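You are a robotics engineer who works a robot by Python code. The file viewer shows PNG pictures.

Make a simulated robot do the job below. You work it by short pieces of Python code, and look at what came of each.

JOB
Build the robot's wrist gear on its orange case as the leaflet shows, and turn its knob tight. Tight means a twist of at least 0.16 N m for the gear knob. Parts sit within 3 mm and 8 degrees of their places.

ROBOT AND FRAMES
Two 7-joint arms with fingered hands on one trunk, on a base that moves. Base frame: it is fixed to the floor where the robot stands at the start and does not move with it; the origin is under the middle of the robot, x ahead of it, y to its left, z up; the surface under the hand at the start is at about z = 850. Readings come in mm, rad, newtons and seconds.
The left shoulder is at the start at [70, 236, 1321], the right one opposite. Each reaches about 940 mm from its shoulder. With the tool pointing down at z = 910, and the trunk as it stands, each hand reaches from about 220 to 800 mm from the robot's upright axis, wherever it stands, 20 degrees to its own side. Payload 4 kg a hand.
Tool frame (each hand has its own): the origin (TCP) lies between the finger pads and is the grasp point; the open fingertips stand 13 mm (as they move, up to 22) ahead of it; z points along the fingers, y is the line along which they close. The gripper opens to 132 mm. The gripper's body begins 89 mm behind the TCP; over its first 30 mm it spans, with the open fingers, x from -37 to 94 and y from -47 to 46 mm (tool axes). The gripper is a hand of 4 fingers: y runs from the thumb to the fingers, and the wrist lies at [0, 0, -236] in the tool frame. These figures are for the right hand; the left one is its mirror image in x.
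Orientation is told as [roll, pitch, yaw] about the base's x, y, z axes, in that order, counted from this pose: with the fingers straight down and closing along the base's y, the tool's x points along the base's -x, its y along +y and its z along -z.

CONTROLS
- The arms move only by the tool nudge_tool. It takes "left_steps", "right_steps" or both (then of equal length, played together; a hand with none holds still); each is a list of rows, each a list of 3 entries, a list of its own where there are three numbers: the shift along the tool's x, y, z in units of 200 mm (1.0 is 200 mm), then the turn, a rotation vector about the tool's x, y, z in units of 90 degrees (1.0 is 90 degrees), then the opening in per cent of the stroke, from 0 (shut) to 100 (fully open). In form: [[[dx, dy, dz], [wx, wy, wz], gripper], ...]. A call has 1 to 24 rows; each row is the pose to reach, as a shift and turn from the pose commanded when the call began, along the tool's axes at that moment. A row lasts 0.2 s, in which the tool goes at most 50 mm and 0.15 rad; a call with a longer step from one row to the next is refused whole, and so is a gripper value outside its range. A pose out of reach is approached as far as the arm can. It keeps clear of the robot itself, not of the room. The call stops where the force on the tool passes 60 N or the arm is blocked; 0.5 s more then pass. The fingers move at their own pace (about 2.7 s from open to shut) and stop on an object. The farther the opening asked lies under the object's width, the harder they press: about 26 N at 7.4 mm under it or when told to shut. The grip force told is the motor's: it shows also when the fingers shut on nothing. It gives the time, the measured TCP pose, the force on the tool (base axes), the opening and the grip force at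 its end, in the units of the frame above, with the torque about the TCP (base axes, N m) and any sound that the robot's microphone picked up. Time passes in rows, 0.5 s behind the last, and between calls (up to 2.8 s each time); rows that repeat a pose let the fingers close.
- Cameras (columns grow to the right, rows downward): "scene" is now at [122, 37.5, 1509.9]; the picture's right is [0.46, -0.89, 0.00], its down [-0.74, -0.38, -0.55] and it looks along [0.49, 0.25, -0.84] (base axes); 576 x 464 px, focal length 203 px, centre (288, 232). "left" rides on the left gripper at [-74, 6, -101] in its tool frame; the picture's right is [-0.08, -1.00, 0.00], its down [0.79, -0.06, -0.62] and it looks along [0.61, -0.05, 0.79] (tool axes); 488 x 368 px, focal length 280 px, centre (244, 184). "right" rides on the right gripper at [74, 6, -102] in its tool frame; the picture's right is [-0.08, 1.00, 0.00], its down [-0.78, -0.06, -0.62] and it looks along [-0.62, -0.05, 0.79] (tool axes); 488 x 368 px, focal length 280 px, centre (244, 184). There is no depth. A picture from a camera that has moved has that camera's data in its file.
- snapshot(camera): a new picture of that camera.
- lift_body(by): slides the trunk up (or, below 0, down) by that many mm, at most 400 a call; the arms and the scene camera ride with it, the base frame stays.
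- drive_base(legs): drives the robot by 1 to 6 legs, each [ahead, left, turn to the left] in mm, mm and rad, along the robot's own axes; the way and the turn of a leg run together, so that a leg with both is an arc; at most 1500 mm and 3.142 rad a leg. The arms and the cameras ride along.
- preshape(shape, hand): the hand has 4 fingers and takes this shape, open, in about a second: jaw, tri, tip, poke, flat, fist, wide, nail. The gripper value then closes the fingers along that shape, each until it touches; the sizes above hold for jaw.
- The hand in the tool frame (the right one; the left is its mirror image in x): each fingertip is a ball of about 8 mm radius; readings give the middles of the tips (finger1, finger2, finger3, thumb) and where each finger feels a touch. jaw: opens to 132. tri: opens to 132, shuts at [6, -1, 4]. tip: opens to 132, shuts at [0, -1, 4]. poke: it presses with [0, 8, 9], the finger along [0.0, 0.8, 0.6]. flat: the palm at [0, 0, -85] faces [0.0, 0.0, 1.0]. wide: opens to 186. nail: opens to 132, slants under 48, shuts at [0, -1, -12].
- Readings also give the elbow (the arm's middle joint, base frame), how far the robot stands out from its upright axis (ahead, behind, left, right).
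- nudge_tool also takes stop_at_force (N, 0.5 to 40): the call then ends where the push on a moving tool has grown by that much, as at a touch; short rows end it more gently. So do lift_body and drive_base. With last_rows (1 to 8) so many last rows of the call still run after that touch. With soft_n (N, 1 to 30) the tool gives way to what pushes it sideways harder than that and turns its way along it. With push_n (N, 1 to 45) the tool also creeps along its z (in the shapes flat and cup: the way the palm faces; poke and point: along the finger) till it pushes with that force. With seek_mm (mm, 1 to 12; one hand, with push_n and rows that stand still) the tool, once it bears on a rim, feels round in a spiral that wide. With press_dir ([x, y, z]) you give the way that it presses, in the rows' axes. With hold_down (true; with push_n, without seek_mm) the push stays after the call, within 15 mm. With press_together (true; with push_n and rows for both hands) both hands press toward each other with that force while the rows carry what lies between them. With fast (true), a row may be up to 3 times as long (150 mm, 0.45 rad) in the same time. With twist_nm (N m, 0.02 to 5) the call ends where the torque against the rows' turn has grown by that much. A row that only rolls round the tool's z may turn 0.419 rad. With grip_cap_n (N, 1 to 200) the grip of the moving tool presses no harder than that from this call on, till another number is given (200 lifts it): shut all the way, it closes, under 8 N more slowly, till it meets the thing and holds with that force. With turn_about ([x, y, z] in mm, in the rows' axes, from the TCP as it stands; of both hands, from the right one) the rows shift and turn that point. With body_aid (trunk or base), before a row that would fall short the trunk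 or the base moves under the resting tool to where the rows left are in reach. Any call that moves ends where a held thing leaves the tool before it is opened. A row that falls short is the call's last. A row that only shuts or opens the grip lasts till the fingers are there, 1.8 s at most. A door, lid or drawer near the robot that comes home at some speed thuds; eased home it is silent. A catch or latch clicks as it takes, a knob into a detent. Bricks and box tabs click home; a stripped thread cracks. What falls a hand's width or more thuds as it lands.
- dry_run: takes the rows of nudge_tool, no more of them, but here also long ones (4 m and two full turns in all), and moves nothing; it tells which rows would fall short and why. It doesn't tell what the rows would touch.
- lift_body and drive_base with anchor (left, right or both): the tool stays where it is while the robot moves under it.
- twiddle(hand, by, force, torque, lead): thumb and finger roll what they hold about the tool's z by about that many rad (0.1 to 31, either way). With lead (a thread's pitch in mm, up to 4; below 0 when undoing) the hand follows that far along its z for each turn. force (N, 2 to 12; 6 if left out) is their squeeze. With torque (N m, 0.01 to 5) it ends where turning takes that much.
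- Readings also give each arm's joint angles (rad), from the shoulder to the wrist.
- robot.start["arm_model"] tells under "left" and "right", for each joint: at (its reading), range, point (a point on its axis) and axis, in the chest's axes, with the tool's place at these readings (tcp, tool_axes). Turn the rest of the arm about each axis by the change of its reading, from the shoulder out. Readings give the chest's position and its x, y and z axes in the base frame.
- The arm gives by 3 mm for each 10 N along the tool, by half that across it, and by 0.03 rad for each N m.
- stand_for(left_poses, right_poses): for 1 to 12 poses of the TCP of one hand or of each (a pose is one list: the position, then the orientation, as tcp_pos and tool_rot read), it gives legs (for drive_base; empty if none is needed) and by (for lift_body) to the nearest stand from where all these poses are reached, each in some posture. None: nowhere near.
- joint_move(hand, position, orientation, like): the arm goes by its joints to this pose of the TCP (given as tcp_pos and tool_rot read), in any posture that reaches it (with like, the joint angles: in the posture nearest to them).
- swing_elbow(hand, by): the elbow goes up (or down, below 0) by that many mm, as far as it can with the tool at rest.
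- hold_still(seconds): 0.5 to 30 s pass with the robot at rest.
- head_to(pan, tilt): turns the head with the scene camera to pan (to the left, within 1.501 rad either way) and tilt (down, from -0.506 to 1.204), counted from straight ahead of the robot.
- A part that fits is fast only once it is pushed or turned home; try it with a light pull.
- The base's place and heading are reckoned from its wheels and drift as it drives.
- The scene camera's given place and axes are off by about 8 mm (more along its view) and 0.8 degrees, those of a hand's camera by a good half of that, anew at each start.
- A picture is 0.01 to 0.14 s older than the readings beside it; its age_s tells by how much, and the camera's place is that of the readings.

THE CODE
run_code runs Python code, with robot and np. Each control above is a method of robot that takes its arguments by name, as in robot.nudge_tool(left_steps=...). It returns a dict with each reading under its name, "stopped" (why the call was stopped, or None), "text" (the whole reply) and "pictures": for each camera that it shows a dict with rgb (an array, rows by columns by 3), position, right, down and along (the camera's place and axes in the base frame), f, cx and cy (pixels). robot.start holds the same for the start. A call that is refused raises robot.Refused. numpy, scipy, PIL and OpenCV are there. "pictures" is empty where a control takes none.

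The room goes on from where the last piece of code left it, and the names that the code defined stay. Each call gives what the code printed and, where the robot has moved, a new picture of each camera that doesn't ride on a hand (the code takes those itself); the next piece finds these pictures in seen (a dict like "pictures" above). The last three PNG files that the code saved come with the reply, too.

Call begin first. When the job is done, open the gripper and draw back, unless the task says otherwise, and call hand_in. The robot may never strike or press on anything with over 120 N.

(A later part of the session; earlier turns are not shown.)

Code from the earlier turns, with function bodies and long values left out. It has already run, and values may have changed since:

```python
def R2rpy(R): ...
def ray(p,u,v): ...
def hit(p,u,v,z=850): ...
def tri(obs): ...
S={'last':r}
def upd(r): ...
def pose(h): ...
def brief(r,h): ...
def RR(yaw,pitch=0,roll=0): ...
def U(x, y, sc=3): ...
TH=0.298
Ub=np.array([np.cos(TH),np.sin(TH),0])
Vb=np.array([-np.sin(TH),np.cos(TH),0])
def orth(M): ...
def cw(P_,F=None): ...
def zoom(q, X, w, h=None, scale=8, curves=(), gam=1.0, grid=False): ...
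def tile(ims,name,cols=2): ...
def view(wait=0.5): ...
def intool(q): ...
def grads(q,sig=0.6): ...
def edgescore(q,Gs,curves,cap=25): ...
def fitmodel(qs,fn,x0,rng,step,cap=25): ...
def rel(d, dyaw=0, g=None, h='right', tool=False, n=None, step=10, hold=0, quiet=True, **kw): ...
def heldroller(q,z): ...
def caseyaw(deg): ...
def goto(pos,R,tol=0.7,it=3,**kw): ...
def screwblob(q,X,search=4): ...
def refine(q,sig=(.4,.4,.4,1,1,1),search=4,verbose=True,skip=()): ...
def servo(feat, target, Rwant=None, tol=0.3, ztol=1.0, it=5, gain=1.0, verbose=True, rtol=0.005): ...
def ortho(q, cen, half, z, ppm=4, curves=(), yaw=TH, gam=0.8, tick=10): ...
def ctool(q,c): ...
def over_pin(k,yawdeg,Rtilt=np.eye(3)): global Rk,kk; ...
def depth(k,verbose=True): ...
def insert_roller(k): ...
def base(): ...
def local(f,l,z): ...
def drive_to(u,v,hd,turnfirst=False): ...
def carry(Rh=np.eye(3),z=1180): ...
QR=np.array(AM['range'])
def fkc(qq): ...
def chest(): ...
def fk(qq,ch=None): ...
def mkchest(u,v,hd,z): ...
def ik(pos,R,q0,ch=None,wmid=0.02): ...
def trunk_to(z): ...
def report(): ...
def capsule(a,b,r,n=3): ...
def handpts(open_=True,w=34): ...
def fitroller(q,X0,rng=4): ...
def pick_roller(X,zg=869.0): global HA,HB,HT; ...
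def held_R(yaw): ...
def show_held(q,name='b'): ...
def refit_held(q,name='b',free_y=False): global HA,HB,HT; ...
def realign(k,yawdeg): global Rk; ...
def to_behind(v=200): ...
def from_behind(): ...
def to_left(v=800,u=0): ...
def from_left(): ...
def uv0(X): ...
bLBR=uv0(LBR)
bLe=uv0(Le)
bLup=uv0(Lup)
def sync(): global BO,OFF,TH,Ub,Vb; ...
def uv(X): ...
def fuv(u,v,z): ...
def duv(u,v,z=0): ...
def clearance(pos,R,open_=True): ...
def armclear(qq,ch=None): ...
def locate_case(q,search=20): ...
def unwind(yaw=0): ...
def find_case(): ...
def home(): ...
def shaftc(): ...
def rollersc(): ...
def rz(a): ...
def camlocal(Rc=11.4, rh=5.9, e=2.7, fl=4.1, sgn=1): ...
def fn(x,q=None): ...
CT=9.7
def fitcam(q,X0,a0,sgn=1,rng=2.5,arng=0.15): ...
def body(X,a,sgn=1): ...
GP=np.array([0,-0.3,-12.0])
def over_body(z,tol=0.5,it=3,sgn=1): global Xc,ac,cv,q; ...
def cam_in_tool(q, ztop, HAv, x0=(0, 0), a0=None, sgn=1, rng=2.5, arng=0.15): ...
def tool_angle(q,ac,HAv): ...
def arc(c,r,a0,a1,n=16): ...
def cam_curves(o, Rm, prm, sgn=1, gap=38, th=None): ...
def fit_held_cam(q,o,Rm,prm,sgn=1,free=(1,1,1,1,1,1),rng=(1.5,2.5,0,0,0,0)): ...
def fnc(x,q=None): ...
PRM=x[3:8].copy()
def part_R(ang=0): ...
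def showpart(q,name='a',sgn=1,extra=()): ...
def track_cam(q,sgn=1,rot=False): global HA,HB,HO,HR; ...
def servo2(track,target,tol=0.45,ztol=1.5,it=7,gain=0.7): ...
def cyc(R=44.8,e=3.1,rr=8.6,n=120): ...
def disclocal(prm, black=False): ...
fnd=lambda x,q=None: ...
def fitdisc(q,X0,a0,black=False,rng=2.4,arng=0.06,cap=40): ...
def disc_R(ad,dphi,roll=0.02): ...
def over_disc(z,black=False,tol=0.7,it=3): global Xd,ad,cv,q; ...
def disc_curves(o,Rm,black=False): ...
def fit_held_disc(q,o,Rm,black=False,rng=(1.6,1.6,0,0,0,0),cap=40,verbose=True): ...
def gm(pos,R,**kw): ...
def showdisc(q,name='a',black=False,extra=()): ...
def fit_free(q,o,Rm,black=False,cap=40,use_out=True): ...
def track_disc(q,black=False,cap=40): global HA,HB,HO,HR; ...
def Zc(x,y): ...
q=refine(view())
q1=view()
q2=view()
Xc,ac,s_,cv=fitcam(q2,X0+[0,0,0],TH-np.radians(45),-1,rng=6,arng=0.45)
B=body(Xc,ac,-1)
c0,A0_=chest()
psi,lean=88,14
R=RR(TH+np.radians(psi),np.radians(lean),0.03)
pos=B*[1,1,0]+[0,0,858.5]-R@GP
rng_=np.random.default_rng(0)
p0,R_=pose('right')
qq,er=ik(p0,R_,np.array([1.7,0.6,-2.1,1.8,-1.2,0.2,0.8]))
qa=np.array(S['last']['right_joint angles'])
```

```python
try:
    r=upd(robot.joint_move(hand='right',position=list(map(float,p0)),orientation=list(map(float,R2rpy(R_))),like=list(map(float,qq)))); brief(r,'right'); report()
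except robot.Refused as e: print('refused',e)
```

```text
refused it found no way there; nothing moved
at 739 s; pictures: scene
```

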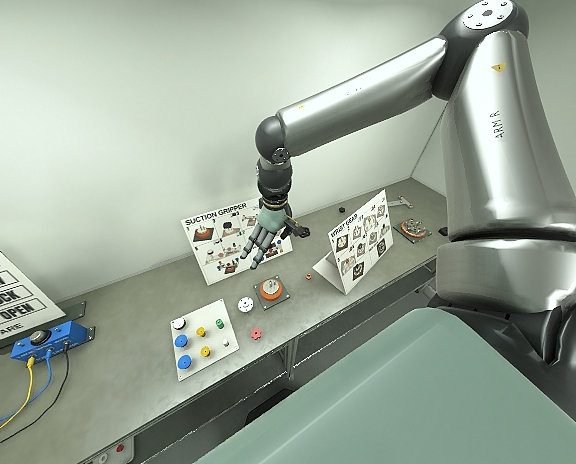

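```python
goto(fuv(510,480,1240),RR(TH+0.3),it=0); report()
p0,R_=pose('right'); qa=np.array(S['last']['right_joint angles'])
qq,er=ik(p0,R_,np.array([1.7,0.6,-2.1,1.8,-1.2,0.2,0.8])); print(qq,er)
for a in np.linspace(0,1,7):
    t,Rr,pts=fk(qa+(qq-qa)*a); print(uv(t).round(0),uv(pts[3]).round(0),Rr[:,2].round(2))
for a in (1/3,2/3,1):
    qm=qa+(qq-qa)*a; t,Rr,pts=fk(qm); assert t[2]>1190
    try:
        r=upd(robot.joint_move(hand='right',position=list(map(float,t)),orientation=list(map(float,R2rpy(orth(Rr)))),like=list(map(float,qm)))); report(); print(r['stopped'])
    except robot.Refused as e: print('refused',e); break
```

```text
tcp [ 510.07  480.67 1237.9 ] q [-0.74  2.41  0.75  1.98 -1.15  0.46  0.8 ] elbow [ 290.88  301.51 1635.8 ] {'leaf': 329, 'wall': 328, 'rwall': 965} {'leaf': 142, 'leaf2': 341, 'wall': 321, 'rwall': 1145, 'table': 374} chest 1449.6
[ 2.3   0.78 -2.25  1.96 -1.26  0.41  0.77] 0.00022366223167557688
[ 507.  480. 1240.] [ 290.  300. 1635.] [-0.    0.01 -1.  ]
[ 480.  321. 1279.] [ 163.  228. 1630.] [ 0.11  0.08 -0.99]
[ 443.  291. 1238.] [  93.  182. 1547.] [ 0.12  0.3  -0.95]
[ 454.  373. 1189.] [ 115.  169. 1456.] [ 0.03  0.53 -0.85]
[ 475.  488. 1181.] [ 202.  188. 1427.] [-0.12  0.57 -0.81]
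[ 485.  541. 1193.] [ 285.  231. 1488.] [-0.18  0.37 -0.91]
[ 510.  481. 1238.] [ 299.  291. 1611.] [-0.  0. -1.]
tcp [ 442.89  290.1  1238.7 ] q [ 0.28  1.87 -0.26  1.98 -1.18  0.44  0.79] elbow [  91.92  185.8  1548.7 ] {'leaf': 334, 'wall': 441, 'rwall': 846} {'leaf': 150, 'leaf2': 383, 'wall': 390, 'rwall': 888, 'table': 368} chest 1450.2
None
Traceback (most recent call last):
  File "code117", line 8, in <module>
    qm=qa+(qq-qa)*a; t,Rr,pts=fk(qm); assert t[2]>1190
                                             ^^^^^^^^^
AssertionError
at 743 s; pictures: scene
```

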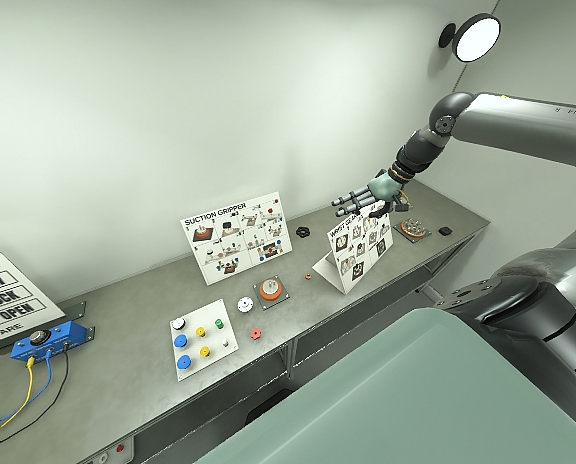

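```python
for a in (2/3,1):
    qm=qa+(qq-qa)*a; t,Rr,pts=fk(qm); assert t[2]>1175
    try:
        r=upd(robot.joint_move(hand='right',position=list(map(float,t)),orientation=list(map(float,R2rpy(orth(Rr)))),like=list(map(float,qm)))); report(); print(r['stopped'])
    except robot.Refused as e: print('refused',e); break
```

```text
tcp [ 473.17  487.81 1181.6 ] q [ 1.33  1.34 -1.3   1.98 -1.21  0.44  0.79] elbow [ 198.47  187.5  1428.1 ] {'leaf': 218, 'wall': 371, 'rwall': 849} {'leaf': 99, 'leaf2': 343, 'wall': 363, 'rwall': 1007, 'table': 304} chest 1447.7
None
tcp [ 509.5   479.68 1236.9 ] q [ 2.31  0.79 -2.26  1.97 -1.25  0.41  0.77] elbow [ 294.66  286.45 1609.7 ] {'leaf': 324, 'wall': 329, 'rwall': 952} {'leaf': 141, 'leaf2': 341, 'wall': 322, 'rwall': 1144, 'table': 373} chest 1449.4
None
at 749 s; pictures: scene
```

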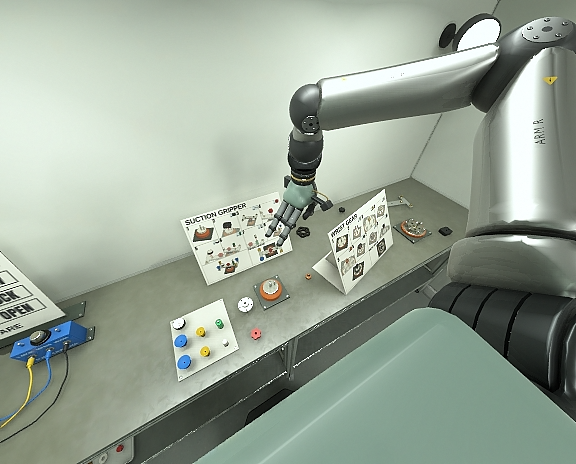

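```python
goto(fuv(520,540,1130),RR(TH-0.9),it=0); report()
trunk_to(1330); report()
q3=view()
cn=[fuv(*(bLBR+a_*-bLe*425+b_*bLup*305)) for a_,b_ in [(0,0),(1,0),(1,1),(0,1),(0,0)]]
edge=np.vstack([np.linspace(cn[1],cn[2],30)])
tile([zoom(q3,(244,184),488,368,2.6,[edge],gam=0.8)[0]],'a',1)
```

```text
tcp [ 518.04  538.75 1128.6 ] q [ 1.97  0.67 -2.15  1.92 -1.17  0.19  2.1 ] elbow [ 358.96  324.01 1546.  ] {'leaf': 250, 'wall': 318, 'rwall': 984} {'leaf': 145, 'leaf2': 212, 'wall': 271, 'rwall': 1203, 'table': 265} chest 1448.6
tcp [ 517.96  538.05 1011.5 ] q [ 1.97  0.67 -2.16  1.92 -1.15  0.19  2.1 ] elbow [ 359.39  320.17 1430.6 ] {'leaf': 162, 'wall': 319, 'rwall': 987} {'leaf': 110, 'leaf2': 150, 'wall': 272, 'rwall': 1202, 'table': 147} chest 1334.8
at 754 s; pictures: scene, a.png
```

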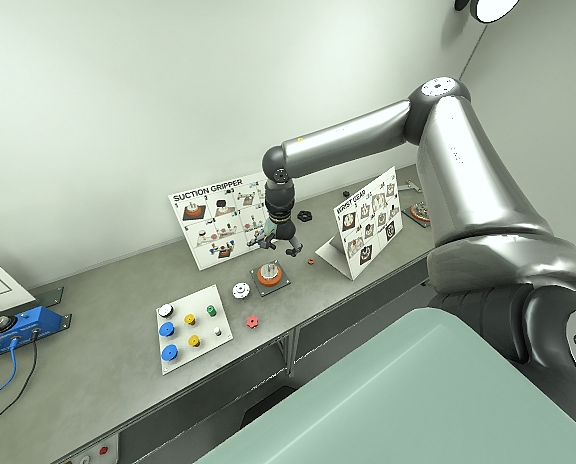

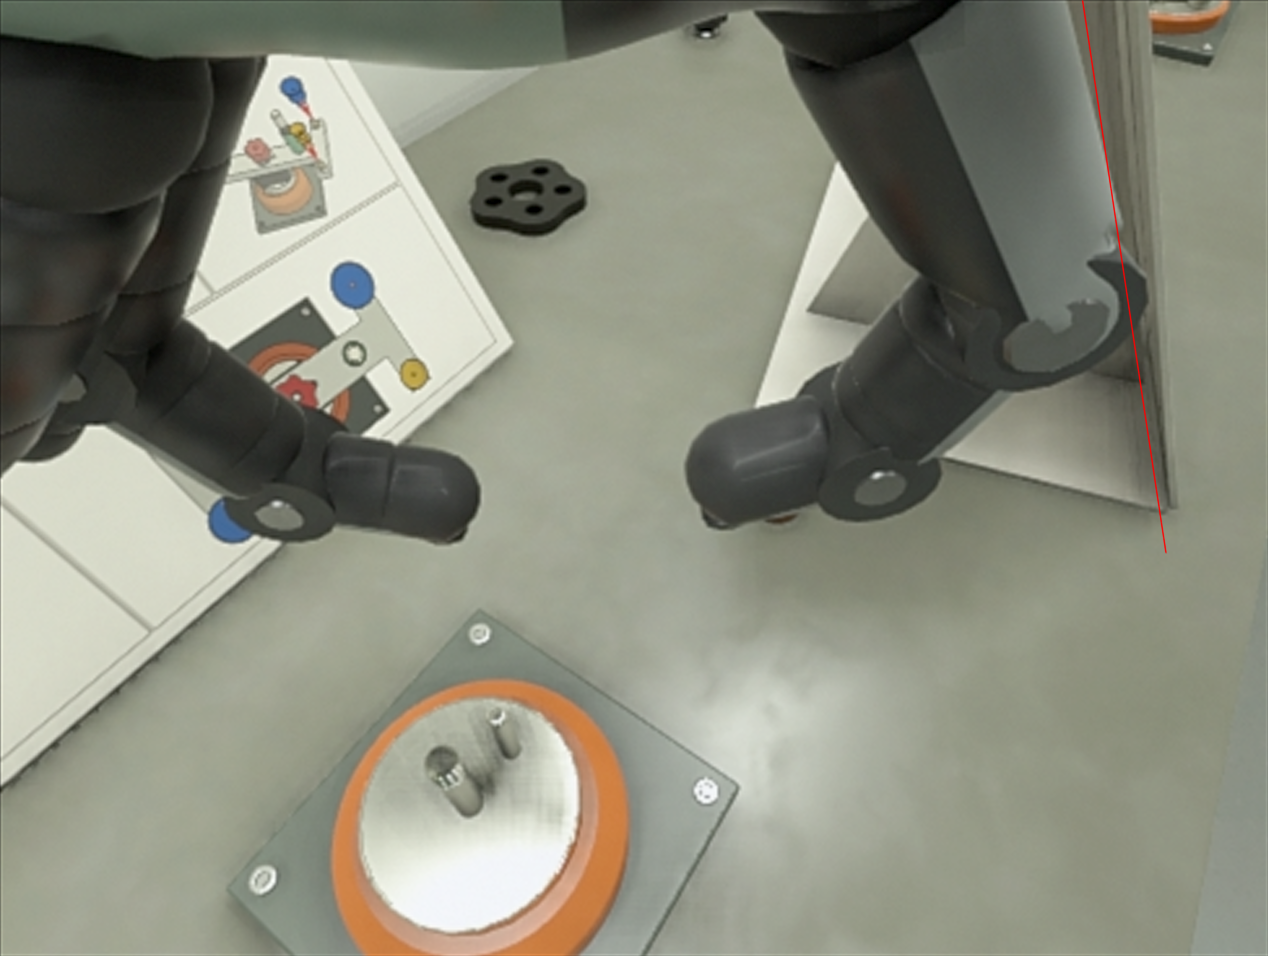

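```python
X,res=tri([(q1,*U(1008,680,2.6)),(q2,*U(715,290,1.6)),(q3,*U(808,310,2.6))]); print(uv(X),res)
print('foot other end',uv(hit(q3,*U(1140,382,2.6),853)), uv(hit(q1,*U(1165,905,2.6),853)))
print('plate corners',uv(hit(q2,*U(575,317,1.6),853)),uv(hit(q3,*U(1175,510,2.6),853)))
# direction of the brace's sloping edge
def plane(q,a,b):
    o,d1=ray(q,*a); _,d2=ray(q,*b); n=np.cross(d1,d2); return n/np.linalg.norm(n)
n1=plane(q1,U(1008,680,2.6),U(1205,635,2.6)); n3=plane(q3,U(808,310,2.6),U(865,222,2.6)); d=np.cross(n1,n3); d/=np.linalg.norm(d); print(d@Ub,d@Vb,d[2])
```

```text
[570.47 272.58 855.25] [array([ 0.3, -0.3]), array([-0.5, -0.7]), array([0.4, 0.5])]
foot other end [403.45 227.05 853.  ] [461.51 240.59 853.  ]
plate corners [560.19 354.26 853.  ] [373.58 304.08 853.  ]
0.2595963790719574 0.16143634243690896 -0.9521281569795748
at 754 s; pictures: none, as the robot has not moved
```

```python
goto(fuv(526,510,1010),RR(TH+0.3),it=0)
Rg=RR(TH+np.radians(80),np.radians(14),0.055)
goto(fuv(526,490,1000),Rg,it=0); report()
goto(fuv(530,460,915),Rg,it=0,step=15); report()
goto(fuv(528,425,890),Rg,it=0,step=10,stop_at_force=6); report()
q=view()
Xc,ac,s_,cv=fitcam(q,Xc,ac,-1,rng=5)
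print(uv(Xc),np.degrees(ac-TH),s_)
tile([zoom(q,(244,184),488,368,2.6,cv,gam=0.8)[0]],'a',1)
```

```text
tcp [ 527.12  489.62 1001.6 ] q [ 2.02  0.47 -2.35  1.77 -1.21  0.3  -0.24] elbow [ 389.58  380.57 1452.7 ] {'leaf': 157, 'wall': 287, 'rwall': 1044} {'leaf': 46, 'leaf2': 184, 'wall': 288, 'rwall': 1140, 'table': 137} chest 1331.4
tcp [530.14 460.28 912.8 ] q [ 1.79  0.53 -2.32  1.65 -1.18  0.12 -0.33] elbow [ 397.45  362.16 1380.7 ] {'leaf': 95, 'wall': 286, 'rwall': 1027} {'leaf': 40, 'leaf2': 134, 'wall': 287, 'rwall': 1111, 'table': 48} chest 1331.8
Traceback (most recent call last):
  File "code121", line 6, in <module>
    goto(fuv(528,425,890),Rg,it=0,step=10,stop_at_force=6); report()
    ~~~~^^^^^^^^^^^^^^^^^^^^^^^^^^^^^^^^^^^^^^^^^^^^^^^^^^
  File "code34", line 6, in goto
    r=gmove(pos,R,open_=False,quiet=True,**kw)
  File "code20", line 13, in gmove
    if min(c['leaf'],c['leaf2'],c['wall'],c['rwall'])<minclr or c['table']<-3: raise Exception(f'clearance {a} {c}')
                                                                               ^^^^^^^^^^^^^^^^^^^^^^^^^^^^^^^^^^^^^
Exception: clearance 1.0 {'leaf': 14, 'leaf2': 124, 'wall': 289, 'rwall': 1076, 'table': 25}
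at 761 s; pictures: scene
```

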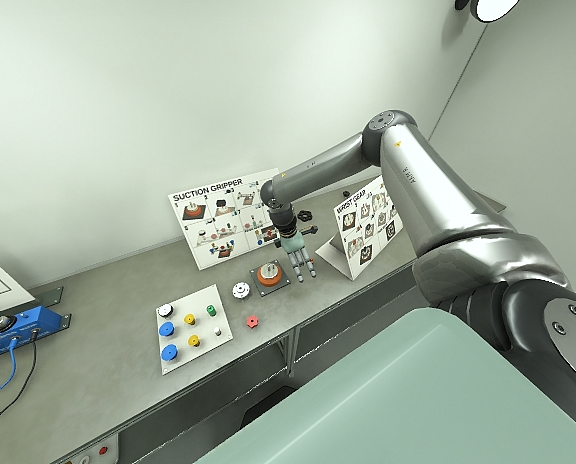

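```python
goto(fuv(535,455,868),Rg,it=1,step=10,stop_at_force=6); report()
goto(fuv(535,425,866),Rg,it=0,step=10,stop_at_force=5); report()
q=view()
Xc,ac,s_,cv=fitcam(q,Xc,ac,-1,rng=5)
print(uv(Xc),np.degrees(ac-TH),s_)
tile([zoom(q,(244,184),488,368,2.6,cv,gam=0.8)[0]],'a',1)
upd(robot.head_to(pan=-0.35,tilt=0.7))
sc=robot.snapshot(camera='scene')['pictures']['scene']
from PIL import Image
Image.fromarray(sc['rgb'][130:330,230:480]).resize((1250,1000),Image.BICUBIC).save('b.png')
```

```text
tcp [534.65 454.64 867.3 ] q [ 1.67  0.52 -2.29  1.55 -1.15  0.06 -0.38] elbow [ 403.71  365.88 1343.3 ] {'leaf': 86, 'wall': 278, 'rwall': 1029} {'leaf': 49, 'leaf2': 107, 'wall': 283, 'rwall': 1105, 'table': 3} chest 1332.3
tcp [535.26 425.94 865.5 ] q [ 1.66  0.6  -2.25  1.53 -1.18  0.04 -0.46] elbow [ 391.52  342.41 1333.7 ] {'leaf': 57, 'wall': 274, 'rwall': 1007} {'leaf': 33, 'leaf2': 105, 'wall': 280, 'rwall': 1076, 'table': 1} chest 1328.0
[527.   395.79 860.  ] -40.58347847509181 24.001074665945197
at 767 s; pictures: scene, a.png, b.png
```

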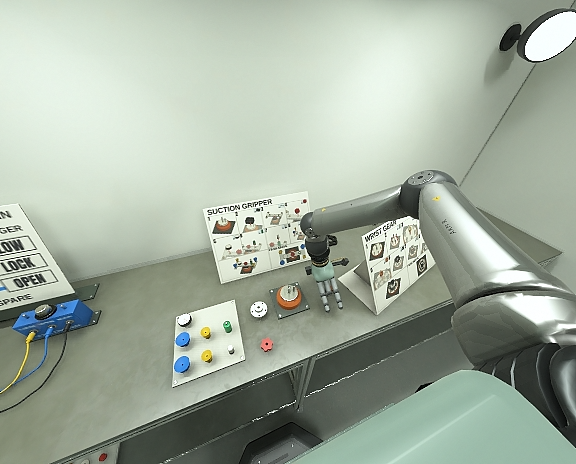

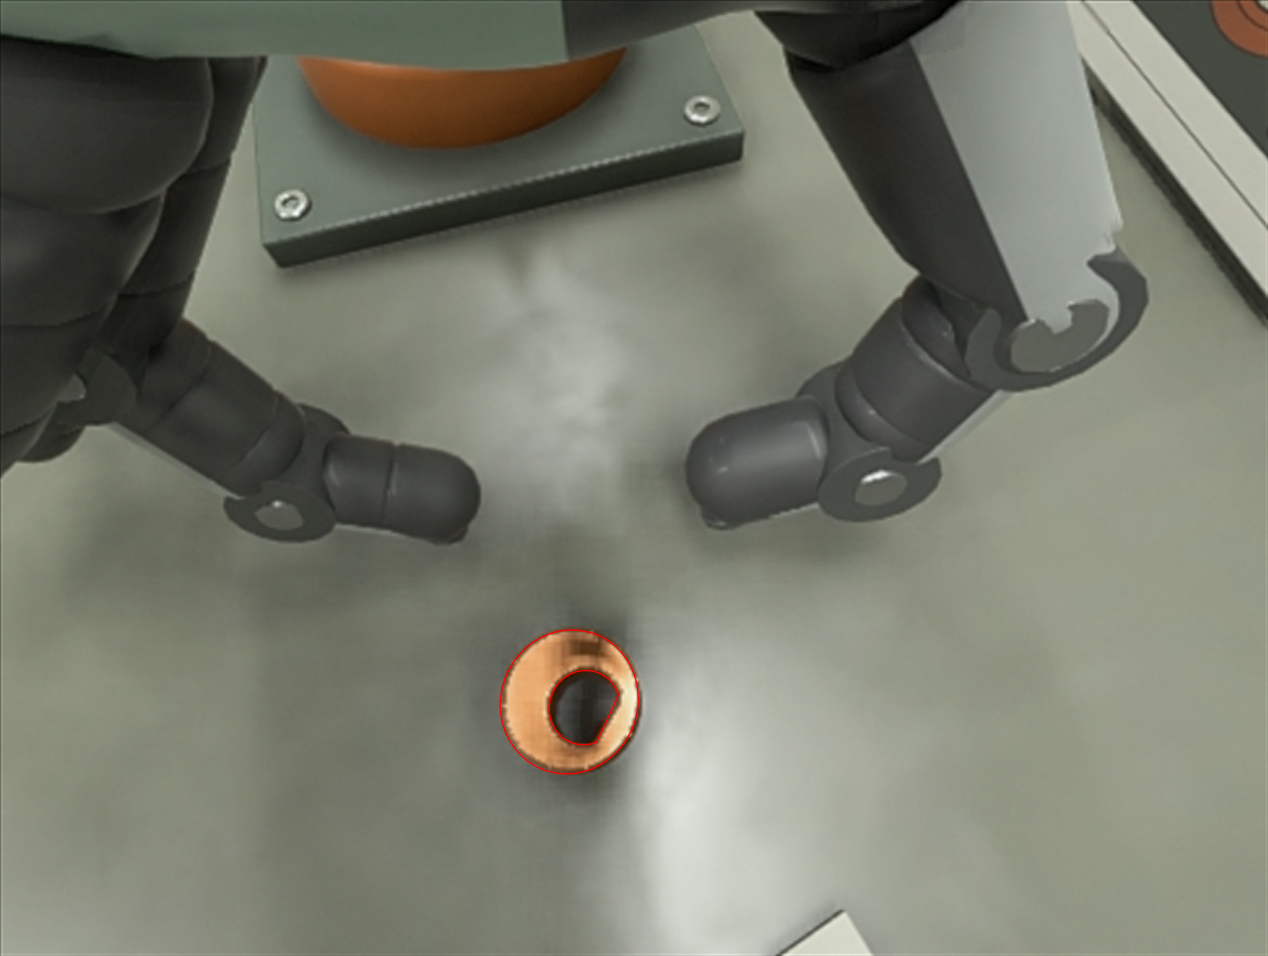

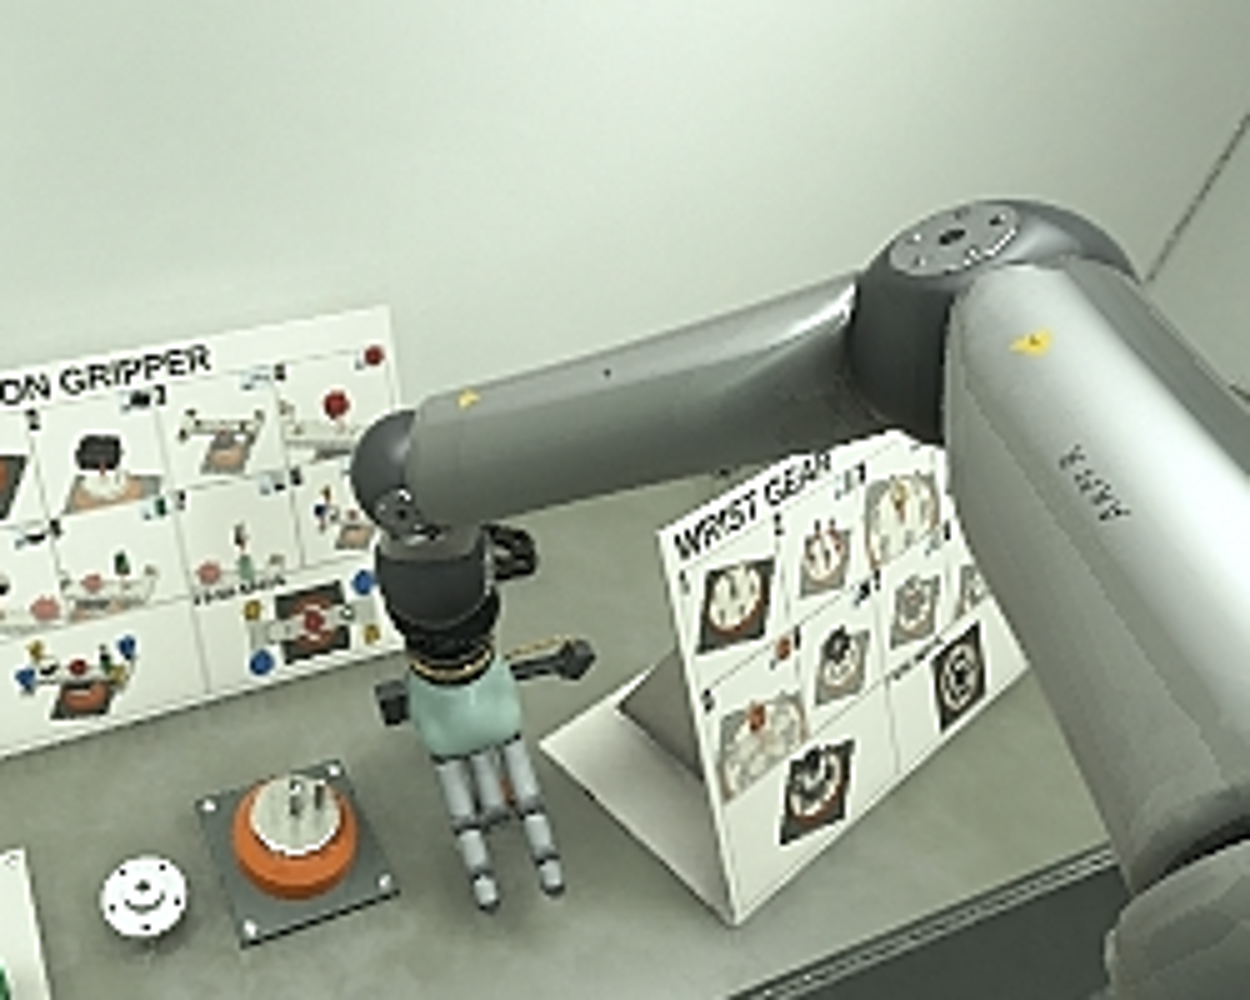

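```python
t0,Rt=q['tool']; e_=body(Xc,ac,-1)*[1,1,0]+[0,0,872]-(t0+Rt@GP)
r=rel(e_,step=6,stop_at_force=4); assert not r['stopped']; report()
over_body(864,sgn=-1)
report()
tile([zoom(q,(244,184),300,220,4.2,cv,gam=0.8)[0]],'a',1)
print(S['last']['right_fingertips'],S['last'].get('right_touch'),S['last']['right_mean force'])
```

```text
tcp [524.21 394.21 860.8 ] q [ 1.66  0.68 -2.27  1.55 -1.17  0.01 -0.52] elbow [ 375.95  319.42 1334.  ] {'leaf': 24, 'wall': 284, 'rwall': 983} {'leaf': 19, 'leaf2': 113, 'wall': 291, 'rwall': 1044, 'table': -4} chest 1328.3
  err tool [-3.08 -0.74  8.24] 25.9 -39.8
  err tool [0.64 0.9  1.53] 25.3 -38.9
  err tool [ 0.92  0.21 -0.81] 24.3 -45.0
  err tool [ 0.21 -0.47 -1.64] 24.4 -49.2
tcp [524.06 394.45 850.6 ] q [ 1.61  0.69 -2.21  1.53 -1.19 -0.02 -0.53] elbow [ 375.19  318.49 1317.3 ] {'leaf': 28, 'wall': 281, 'rwall': 981} {'leaf': 24, 'leaf2': 109, 'wall': 291, 'rwall': 1044, 'table': -14} chest 1327.1
[[22.0, 103.2, -13.0], [-0.6, 24.8, -11.8], [-23.1, 100.5, -10.8], [0.0, -28.1, -13.0]] None [-0.07, 0.23, -0.03]
at 773 s; pictures: scene, a.png
```

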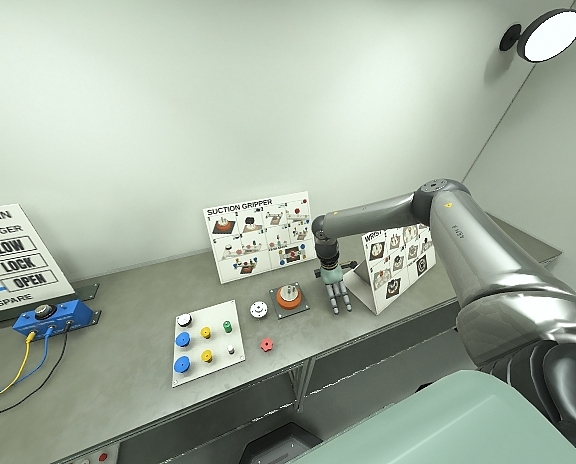

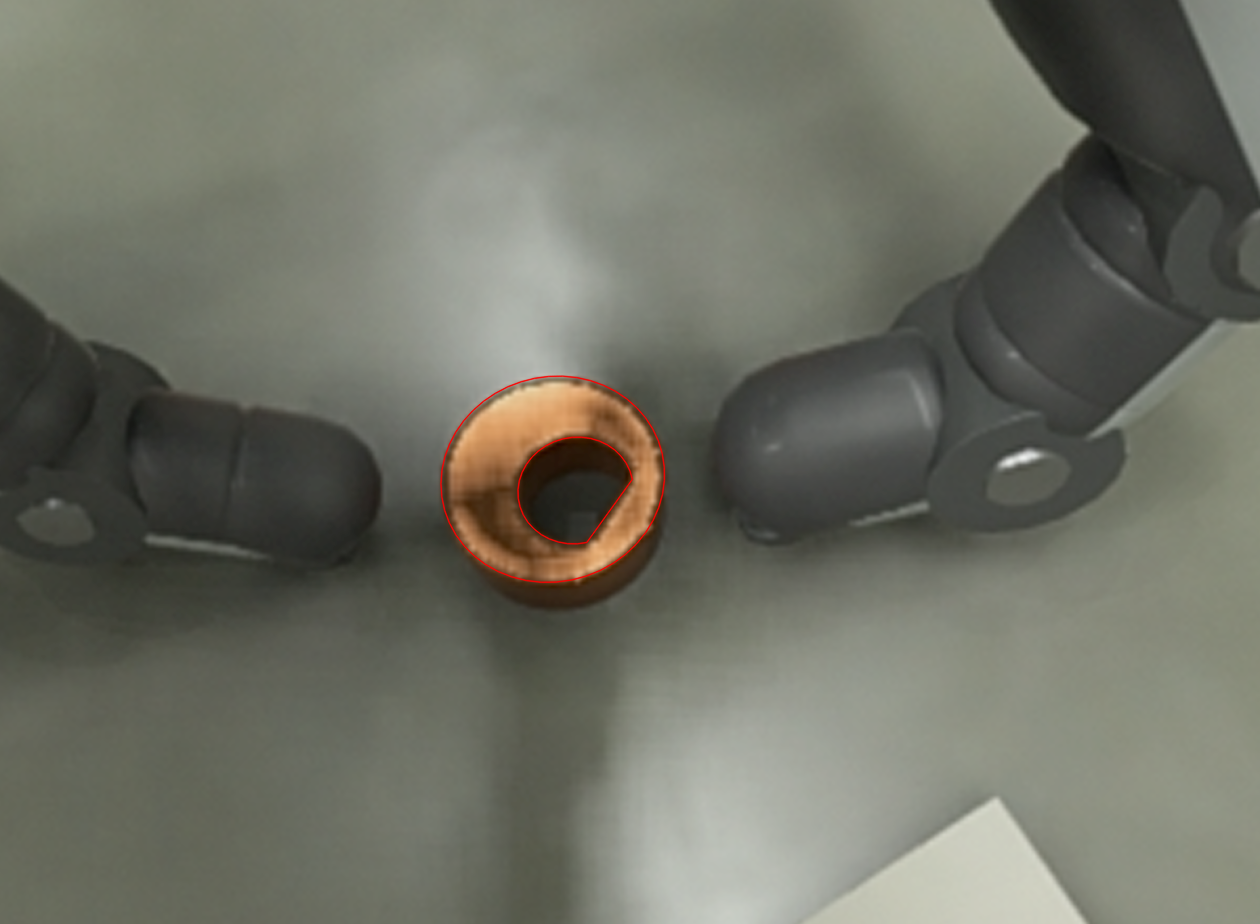

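```python
_,Rt=pose('right'); dn=[float(x) for x in Rt.T@[0,0,-1]]
r=rel([0,0,0],hold=4,push_n=2.5,press_dir=dn,quiet=False); print(r['right_fingertips'],r.get('right_touch'),r['right_mean force'])
q=view(); Xc,ac,s_,cv=fitcam(q,Xc,TH-np.radians(43),-1); t0,Rt=q['tool']
e_=Rt.T@(body(Xc,ac,-1)-(t0+Rt@GP)); print('top centre from pinch point (tool)',e_,np.degrees(ac-TH),s_, 'pinch z',(t0+Rt@GP)[2])
tile([zoom(q,(244,184),300,220,4.2,cv,gam=0.8)[0]],'a',1)
```

```text
right t 774.6 pos [382.4, 514.1, 849.0] rot [0.058, 0.242, 1.647] F [-0.2, -0.7, 2.3] M [-0.02, -0.05, -0.02] w 34.2 gf 0.1 stop None
   | right_touch: [-, -, -, [-6.0, -28.2, -3.8]]
   | right joints allow a turn about the tool's z of: [3.665, -2.618]
[[22.0, 103.2, -13.0], [-0.6, 24.8, -11.8], [-23.1, 100.5, -10.8], [0.0, -28.1, -13.0]] [None, None, None, [-6.0, -28.2, -3.8]] [0.32, 0.2, 0.35]
top centre from pinch point (tool) [-1.02  0.55  0.14] -46.298884484375094 24.766985015984744 pinch z 860.3546860727694
at 775 s; pictures: scene, a.png
```

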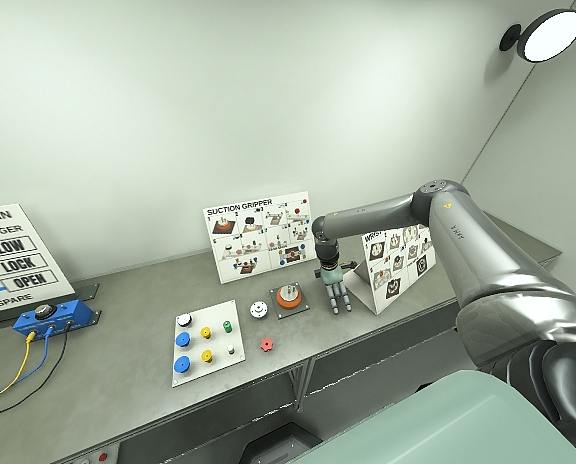

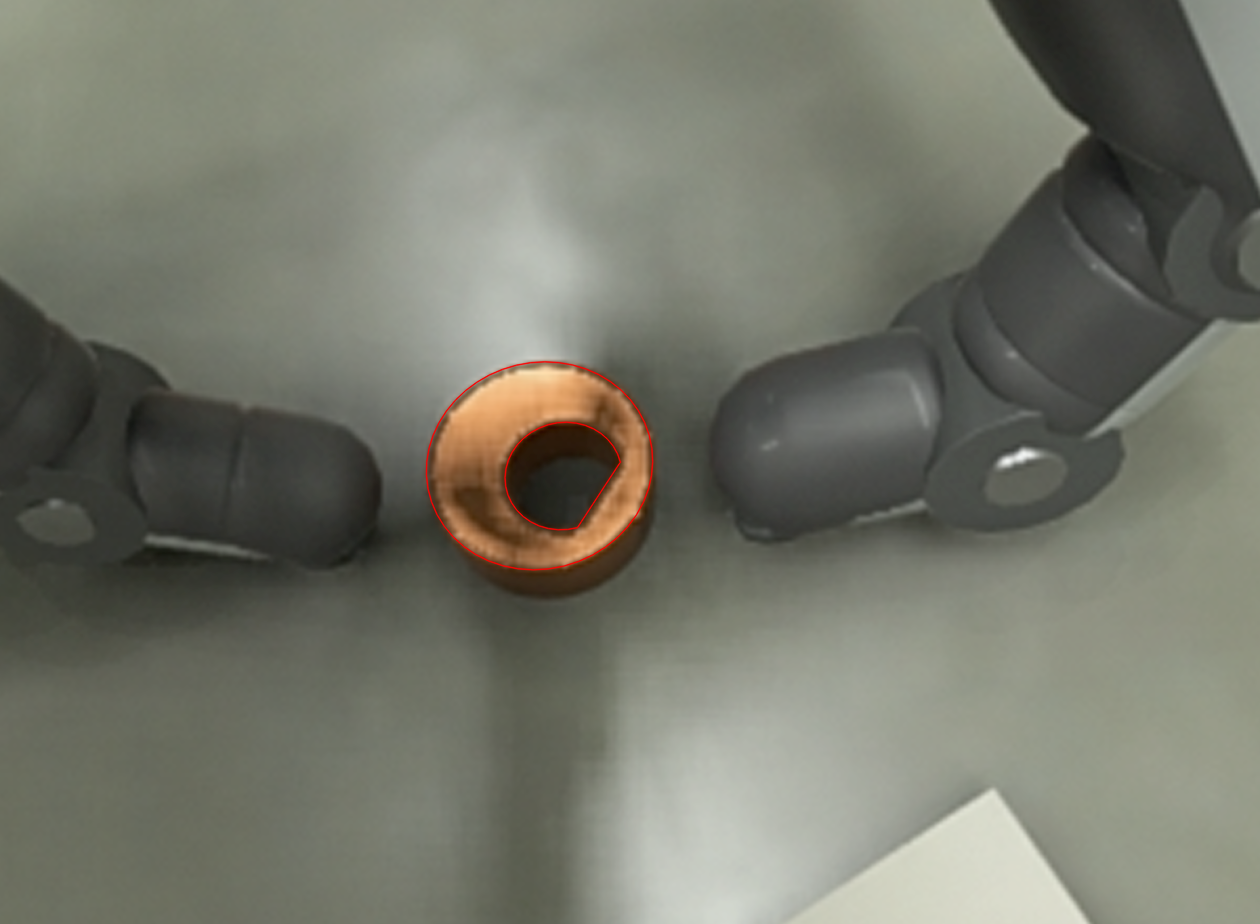

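```python
r=rel([0,0,0],g=0,hold=4,push_n=3,press_dir=dn,grip_cap_n=9,quiet=False); print(r['right_fingertips'],r.get('right_touch'),r['right_mean force'])
q=view(); Xc,ac,s_,cv=fitcam(q,Xc,ac,-1); t0,Rt=q['tool']
e_=Rt.T@(body(Xc,ac,-1)-(t0+Rt@GP)); print('top centre from pinch point (tool)',e_,np.degrees(ac-TH),s_, 'pinch z',(t0+Rt@GP)[2])
tile([zoom(q,(244,184),200,150,6.3,cv,gam=0.8)[0]],'a',1)
```

```text
right t 777.0 pos [380.2, 513.9, 848.3] rot [0.068, 0.238, 1.652] F [-0.9, 0.1, 3.4] M [0.02, 0.25, -0.01] w 17.5 gf 8.7 stop None
   | right_touch: [-, [0.2, 10.5, -10.7], [-25.3, 95.8, -1.3], [-0.4, -14.5, -12.1]]
   | right joints allow a turn about the tool's z of: [3.665, -2.618]
[[23.0, 87.4, -0.7], [-0.2, 15.2, -10.7], [-23.2, 96.3, -7.4], [0.2, -20.5, -12.5]] [None, [0.2, 10.5, -10.7], [-25.3, 95.8, -1.3], [-0.4, -14.5, -12.1]] [-1.21, 0.27, 2.73]
top centre from pinch point (tool) [-1.   -1.74 -0.08] -44.81839509716034 22.950602775437332 pinch z 860.2754811014853
at 778 s; pictures: scene, a.png
```

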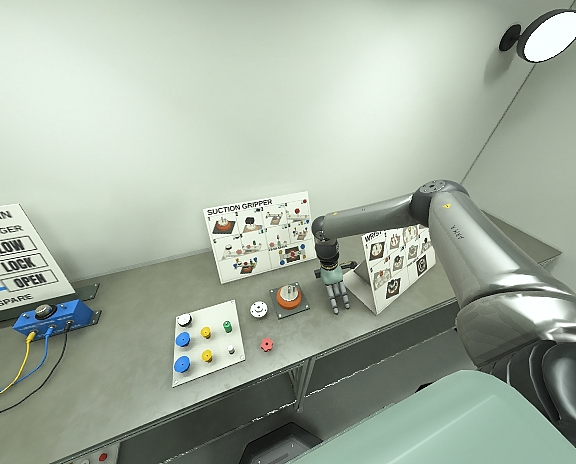

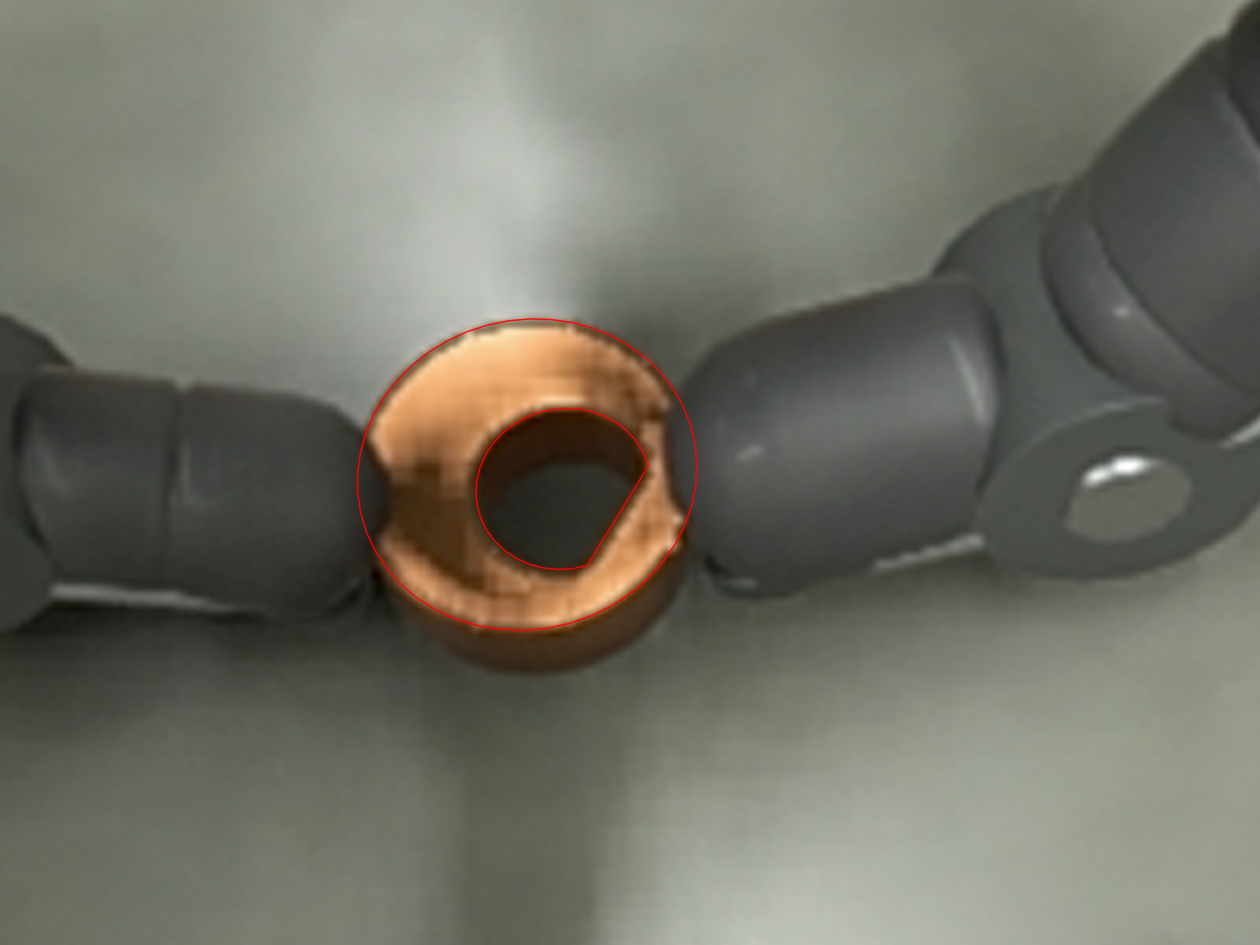

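```python
t0,Rt=q['tool']; HO=Rt.T@(Xc-t0); HR=Rt.T@rz(ac)
r=rel([0,0,14],step=5); print(r['right_fingertips'],r.get('right_touch'),r['right_width'])
r=rel(Vb*55+Ub*6+[0,0,8],step=12); assert not r['stopped']; report()
r=rel(Vb*20+[0,0,60],step=15); assert not r['stopped']; report()
print(r['right_fingertips'],r.get('right_touch'),r['right_width'])
q=view(); print(HO,HR[:,2])
HO,HR=fit_held_cam(q,HO,HR,PRM,-1); HA=-HR[:,2]; HB=HO+HA*CT
tile([zoom(q,ctool(q,HO),110,90,6,[],gam=0.8)[0],zoom(q,ctool(q,HO),110,90,6,[(ctool(q,c),1) for c in cam_curves(HO,HR,PRM,-1)],gam=0.8)[0]],'a',2)
```

```text
[[24.0, 81.6, 2.0], [-0.2, 15.9, -9.6], [-24.0, 86.3, 0.3], [0.2, -20.5, -12.5]] [None, [0.6, 10.6, -11.3], None, [-0.2, -14.2, -11.9]] 17.9
tcp [527.74 449.23 869.2 ] q [ 1.61  0.6  -2.15  1.56 -1.25 -0.01 -0.42] elbow [ 392.18  344.1  1323.  ] {'leaf': 77, 'wall': 278, 'rwall': 1008} {'leaf': 41, 'leaf2': 113, 'wall': 287, 'rwall': 1100, 'table': 5} chest 1327.3
tcp [530.72 469.95 930.3 ] q [ 1.76  0.57 -2.17  1.65 -1.31  0.09 -0.35] elbow [ 391.35  351.56 1366.8 ] {'leaf': 105, 'wall': 283, 'rwall': 1014} {'leaf': 43, 'leaf2': 143, 'wall': 284, 'rwall': 1120, 'table': 66} chest 1327.0
[[23.4, 86.1, 0.6], [-0.2, 15.9, -9.6], [-24.0, 86.3, 0.3], [0.2, -20.5, -12.5]] [None, [0.2, 10.6, -11.6], None, [-0.3, -13.7, -11.7]] 18.0
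[  0.66  -4.53 -11.84] [ 0.24  0.07 -0.97]
d [-0.34  0.07  0.87 -0.02  0.49 -0.04] 28.0 o [  0.32  -4.46 -10.97] up [ 0.2   0.06 -0.98]
at 782 s; pictures: scene, a.png
```

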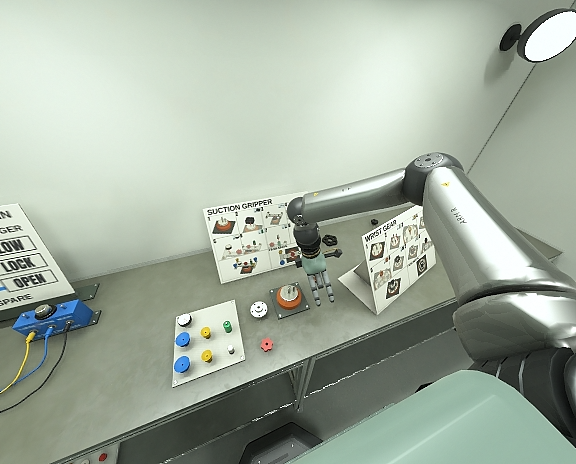

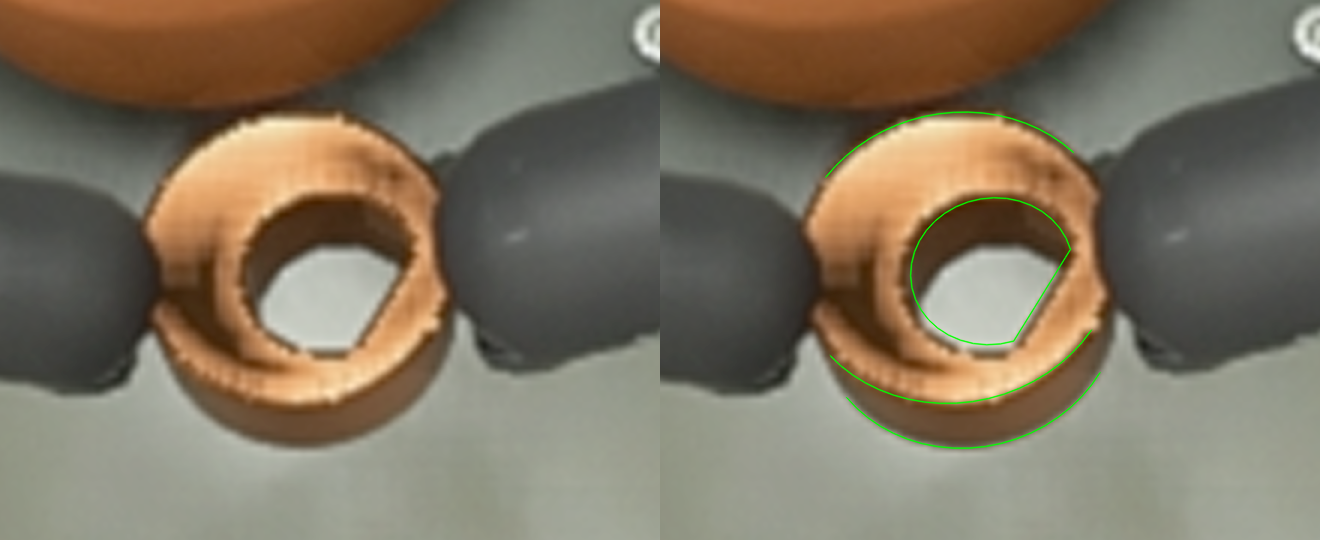

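```python
goto(fuv(530,500,985),Rg,it=0,step=20)
goto(fuv(520,520,1060),RR(TH+0.4),it=0,step=25); report()
q=home(); report()
print(S['last']['right_width'],S['last'].get('right_touch'))
```

```text
tcp [ 520.79  518.18 1059.6 ] q [ 2.04  0.75 -2.07  1.92 -1.3   0.26  0.73] elbow [ 338.89  300.86 1437.8 ] {'leaf': 183, 'wall': 317, 'rwall': 966} {'leaf': 90, 'leaf2': 236, 'wall': 310, 'rwall': 1184, 'table': 196} chest 1326.6
base [ 8.66 -1.78  0.01] None
case: n 4 score 236 shift [-0.58 -8.  ] turn -0.0132 dz -0.5 res 0.17
tcp [ 474.51 -256.4  1042.  ] q [ 2.19  0.84 -2.29  2.1  -1.17  0.23  1.18] elbow [ 308.61 -470.19 1453.9 ] {'leaf': 270, 'wall': 365, 'rwall': 192} {'leaf': 123, 'leaf2': 601, 'wall': 360, 'rwall': 405, 'table': 178} chest 1328.9
16.9 [None, [-0.4, 10.5, -9.7], None, [0.4, -12.9, -12.6]]
at 795 s; pictures: scene, b.png
```

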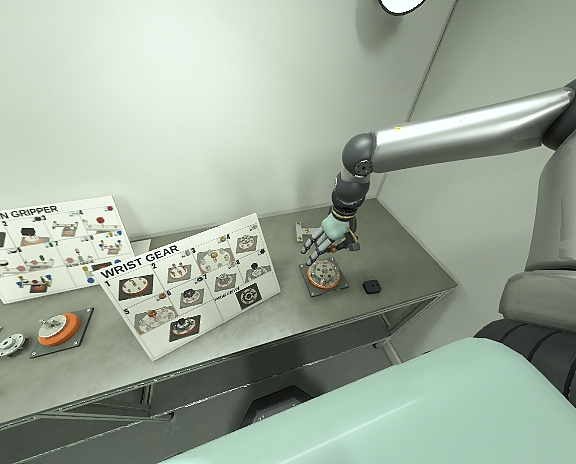

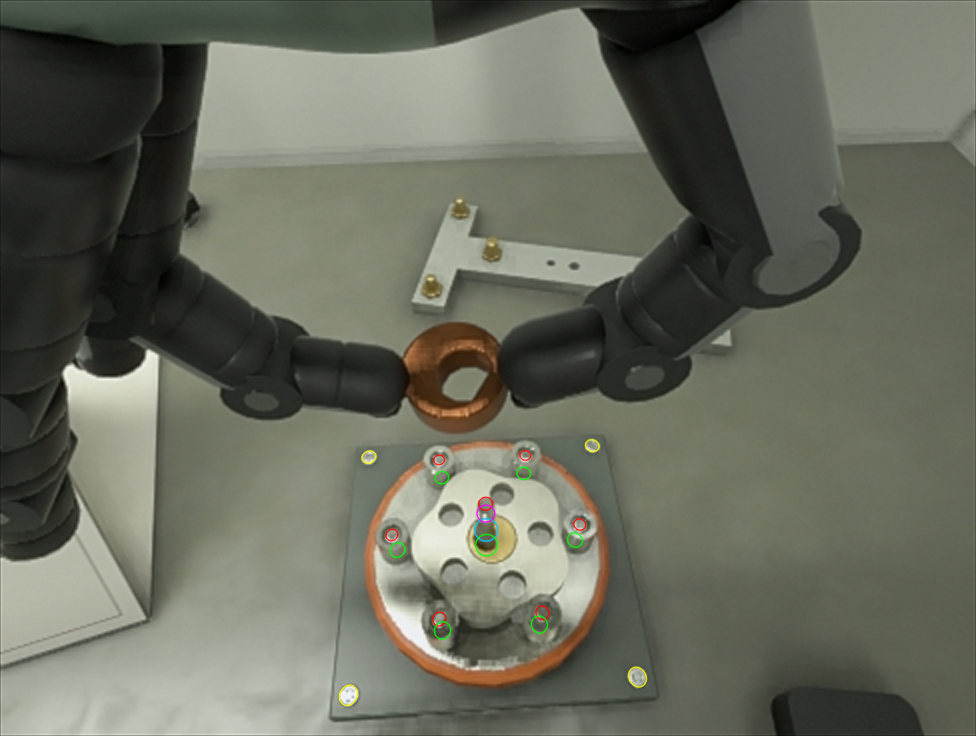

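```python
print(HO,HR[:,2], S['last']['right_fingertips'])
HO,HR=fit_held_cam(q,HO,HR,PRM,-1); HA=-HR[:,2]; HB=HO+HA*CT
i1=[zoom(q,ctool(q,HO),110,90,6,[],gam=0.7)[0],zoom(q,ctool(q,HO),110,90,6,[(ctool(q,c),1) for c in cam_curves(HO,HR,PRM,-1)],gam=0.7)[0]]
Rp=part_R(0); print('place rpy',R2rpy(rz(-TH)@Rp))
goto(cw([0,0,950])-Rp@HB,Rp,it=0); report()
q=refine(view())
HO,HR=fit_held_cam(q,HO,HR,PRM,-1); HA=-HR[:,2]; HB=HO+HA*CT
i1+=[zoom(q,ctool(q,HO),110,90,6,[],gam=0.7)[0],zoom(q,ctool(q,HO),110,90,6,[(ctool(q,c),1) for c in cam_curves(HO,HR,PRM,-1)],gam=0.7)[0]]
tile(i1,'a',2); print(S['last']['right_width'],S['last'].get('right_touch'), S['last']['right_fingertips'])
```

```text
[  0.32  -4.46 -10.97] [ 0.2   0.06 -0.98] [[22.4, 87.1, -0.9], [0.2, 16.3, -10.2], [-23.3, 84.8, -0.1], [-0.3, -20.7, -13.0]]
d [ 0.02  0.2  -0.05 -0.22  0.31  0.27] 20.7 o [  0.34  -4.26 -11.02] up [ 0.17  0.05 -0.98]
place rpy [0.05 0.17 0.62]
tcp [ 497.99 -262.25  951.2 ] q [ 1.9   0.66 -2.29  1.77 -1.16  0.28  0.44] elbow [ 371.33 -422.46 1397.7 ] {'leaf': 189, 'wall': 300, 'rwall': 243} {'leaf': 111, 'leaf2': 603, 'wall': 287, 'rwall': 401, 'table': 87} chest 1325.1
screws [0, 1, 3] res 0.075 shift [0.5  0.17 0.08]
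d [ 0.37 -0.12  0.69 -0.16 -0.7   0.43] 22.3 o [  0.71  -4.38 -10.33] up [ 0.23  0.04 -0.97]
17.0 [None, [0.1, 9.5, -9.8], None, [0.0, -13.6, -10.8]] [[23.5, 84.5, -1.1], [0.2, 16.3, -10.2], [-23.5, 85.9, -0.2], [0.1, -20.7, -11.8]]
at 797 s; pictures: scene, a.png
```

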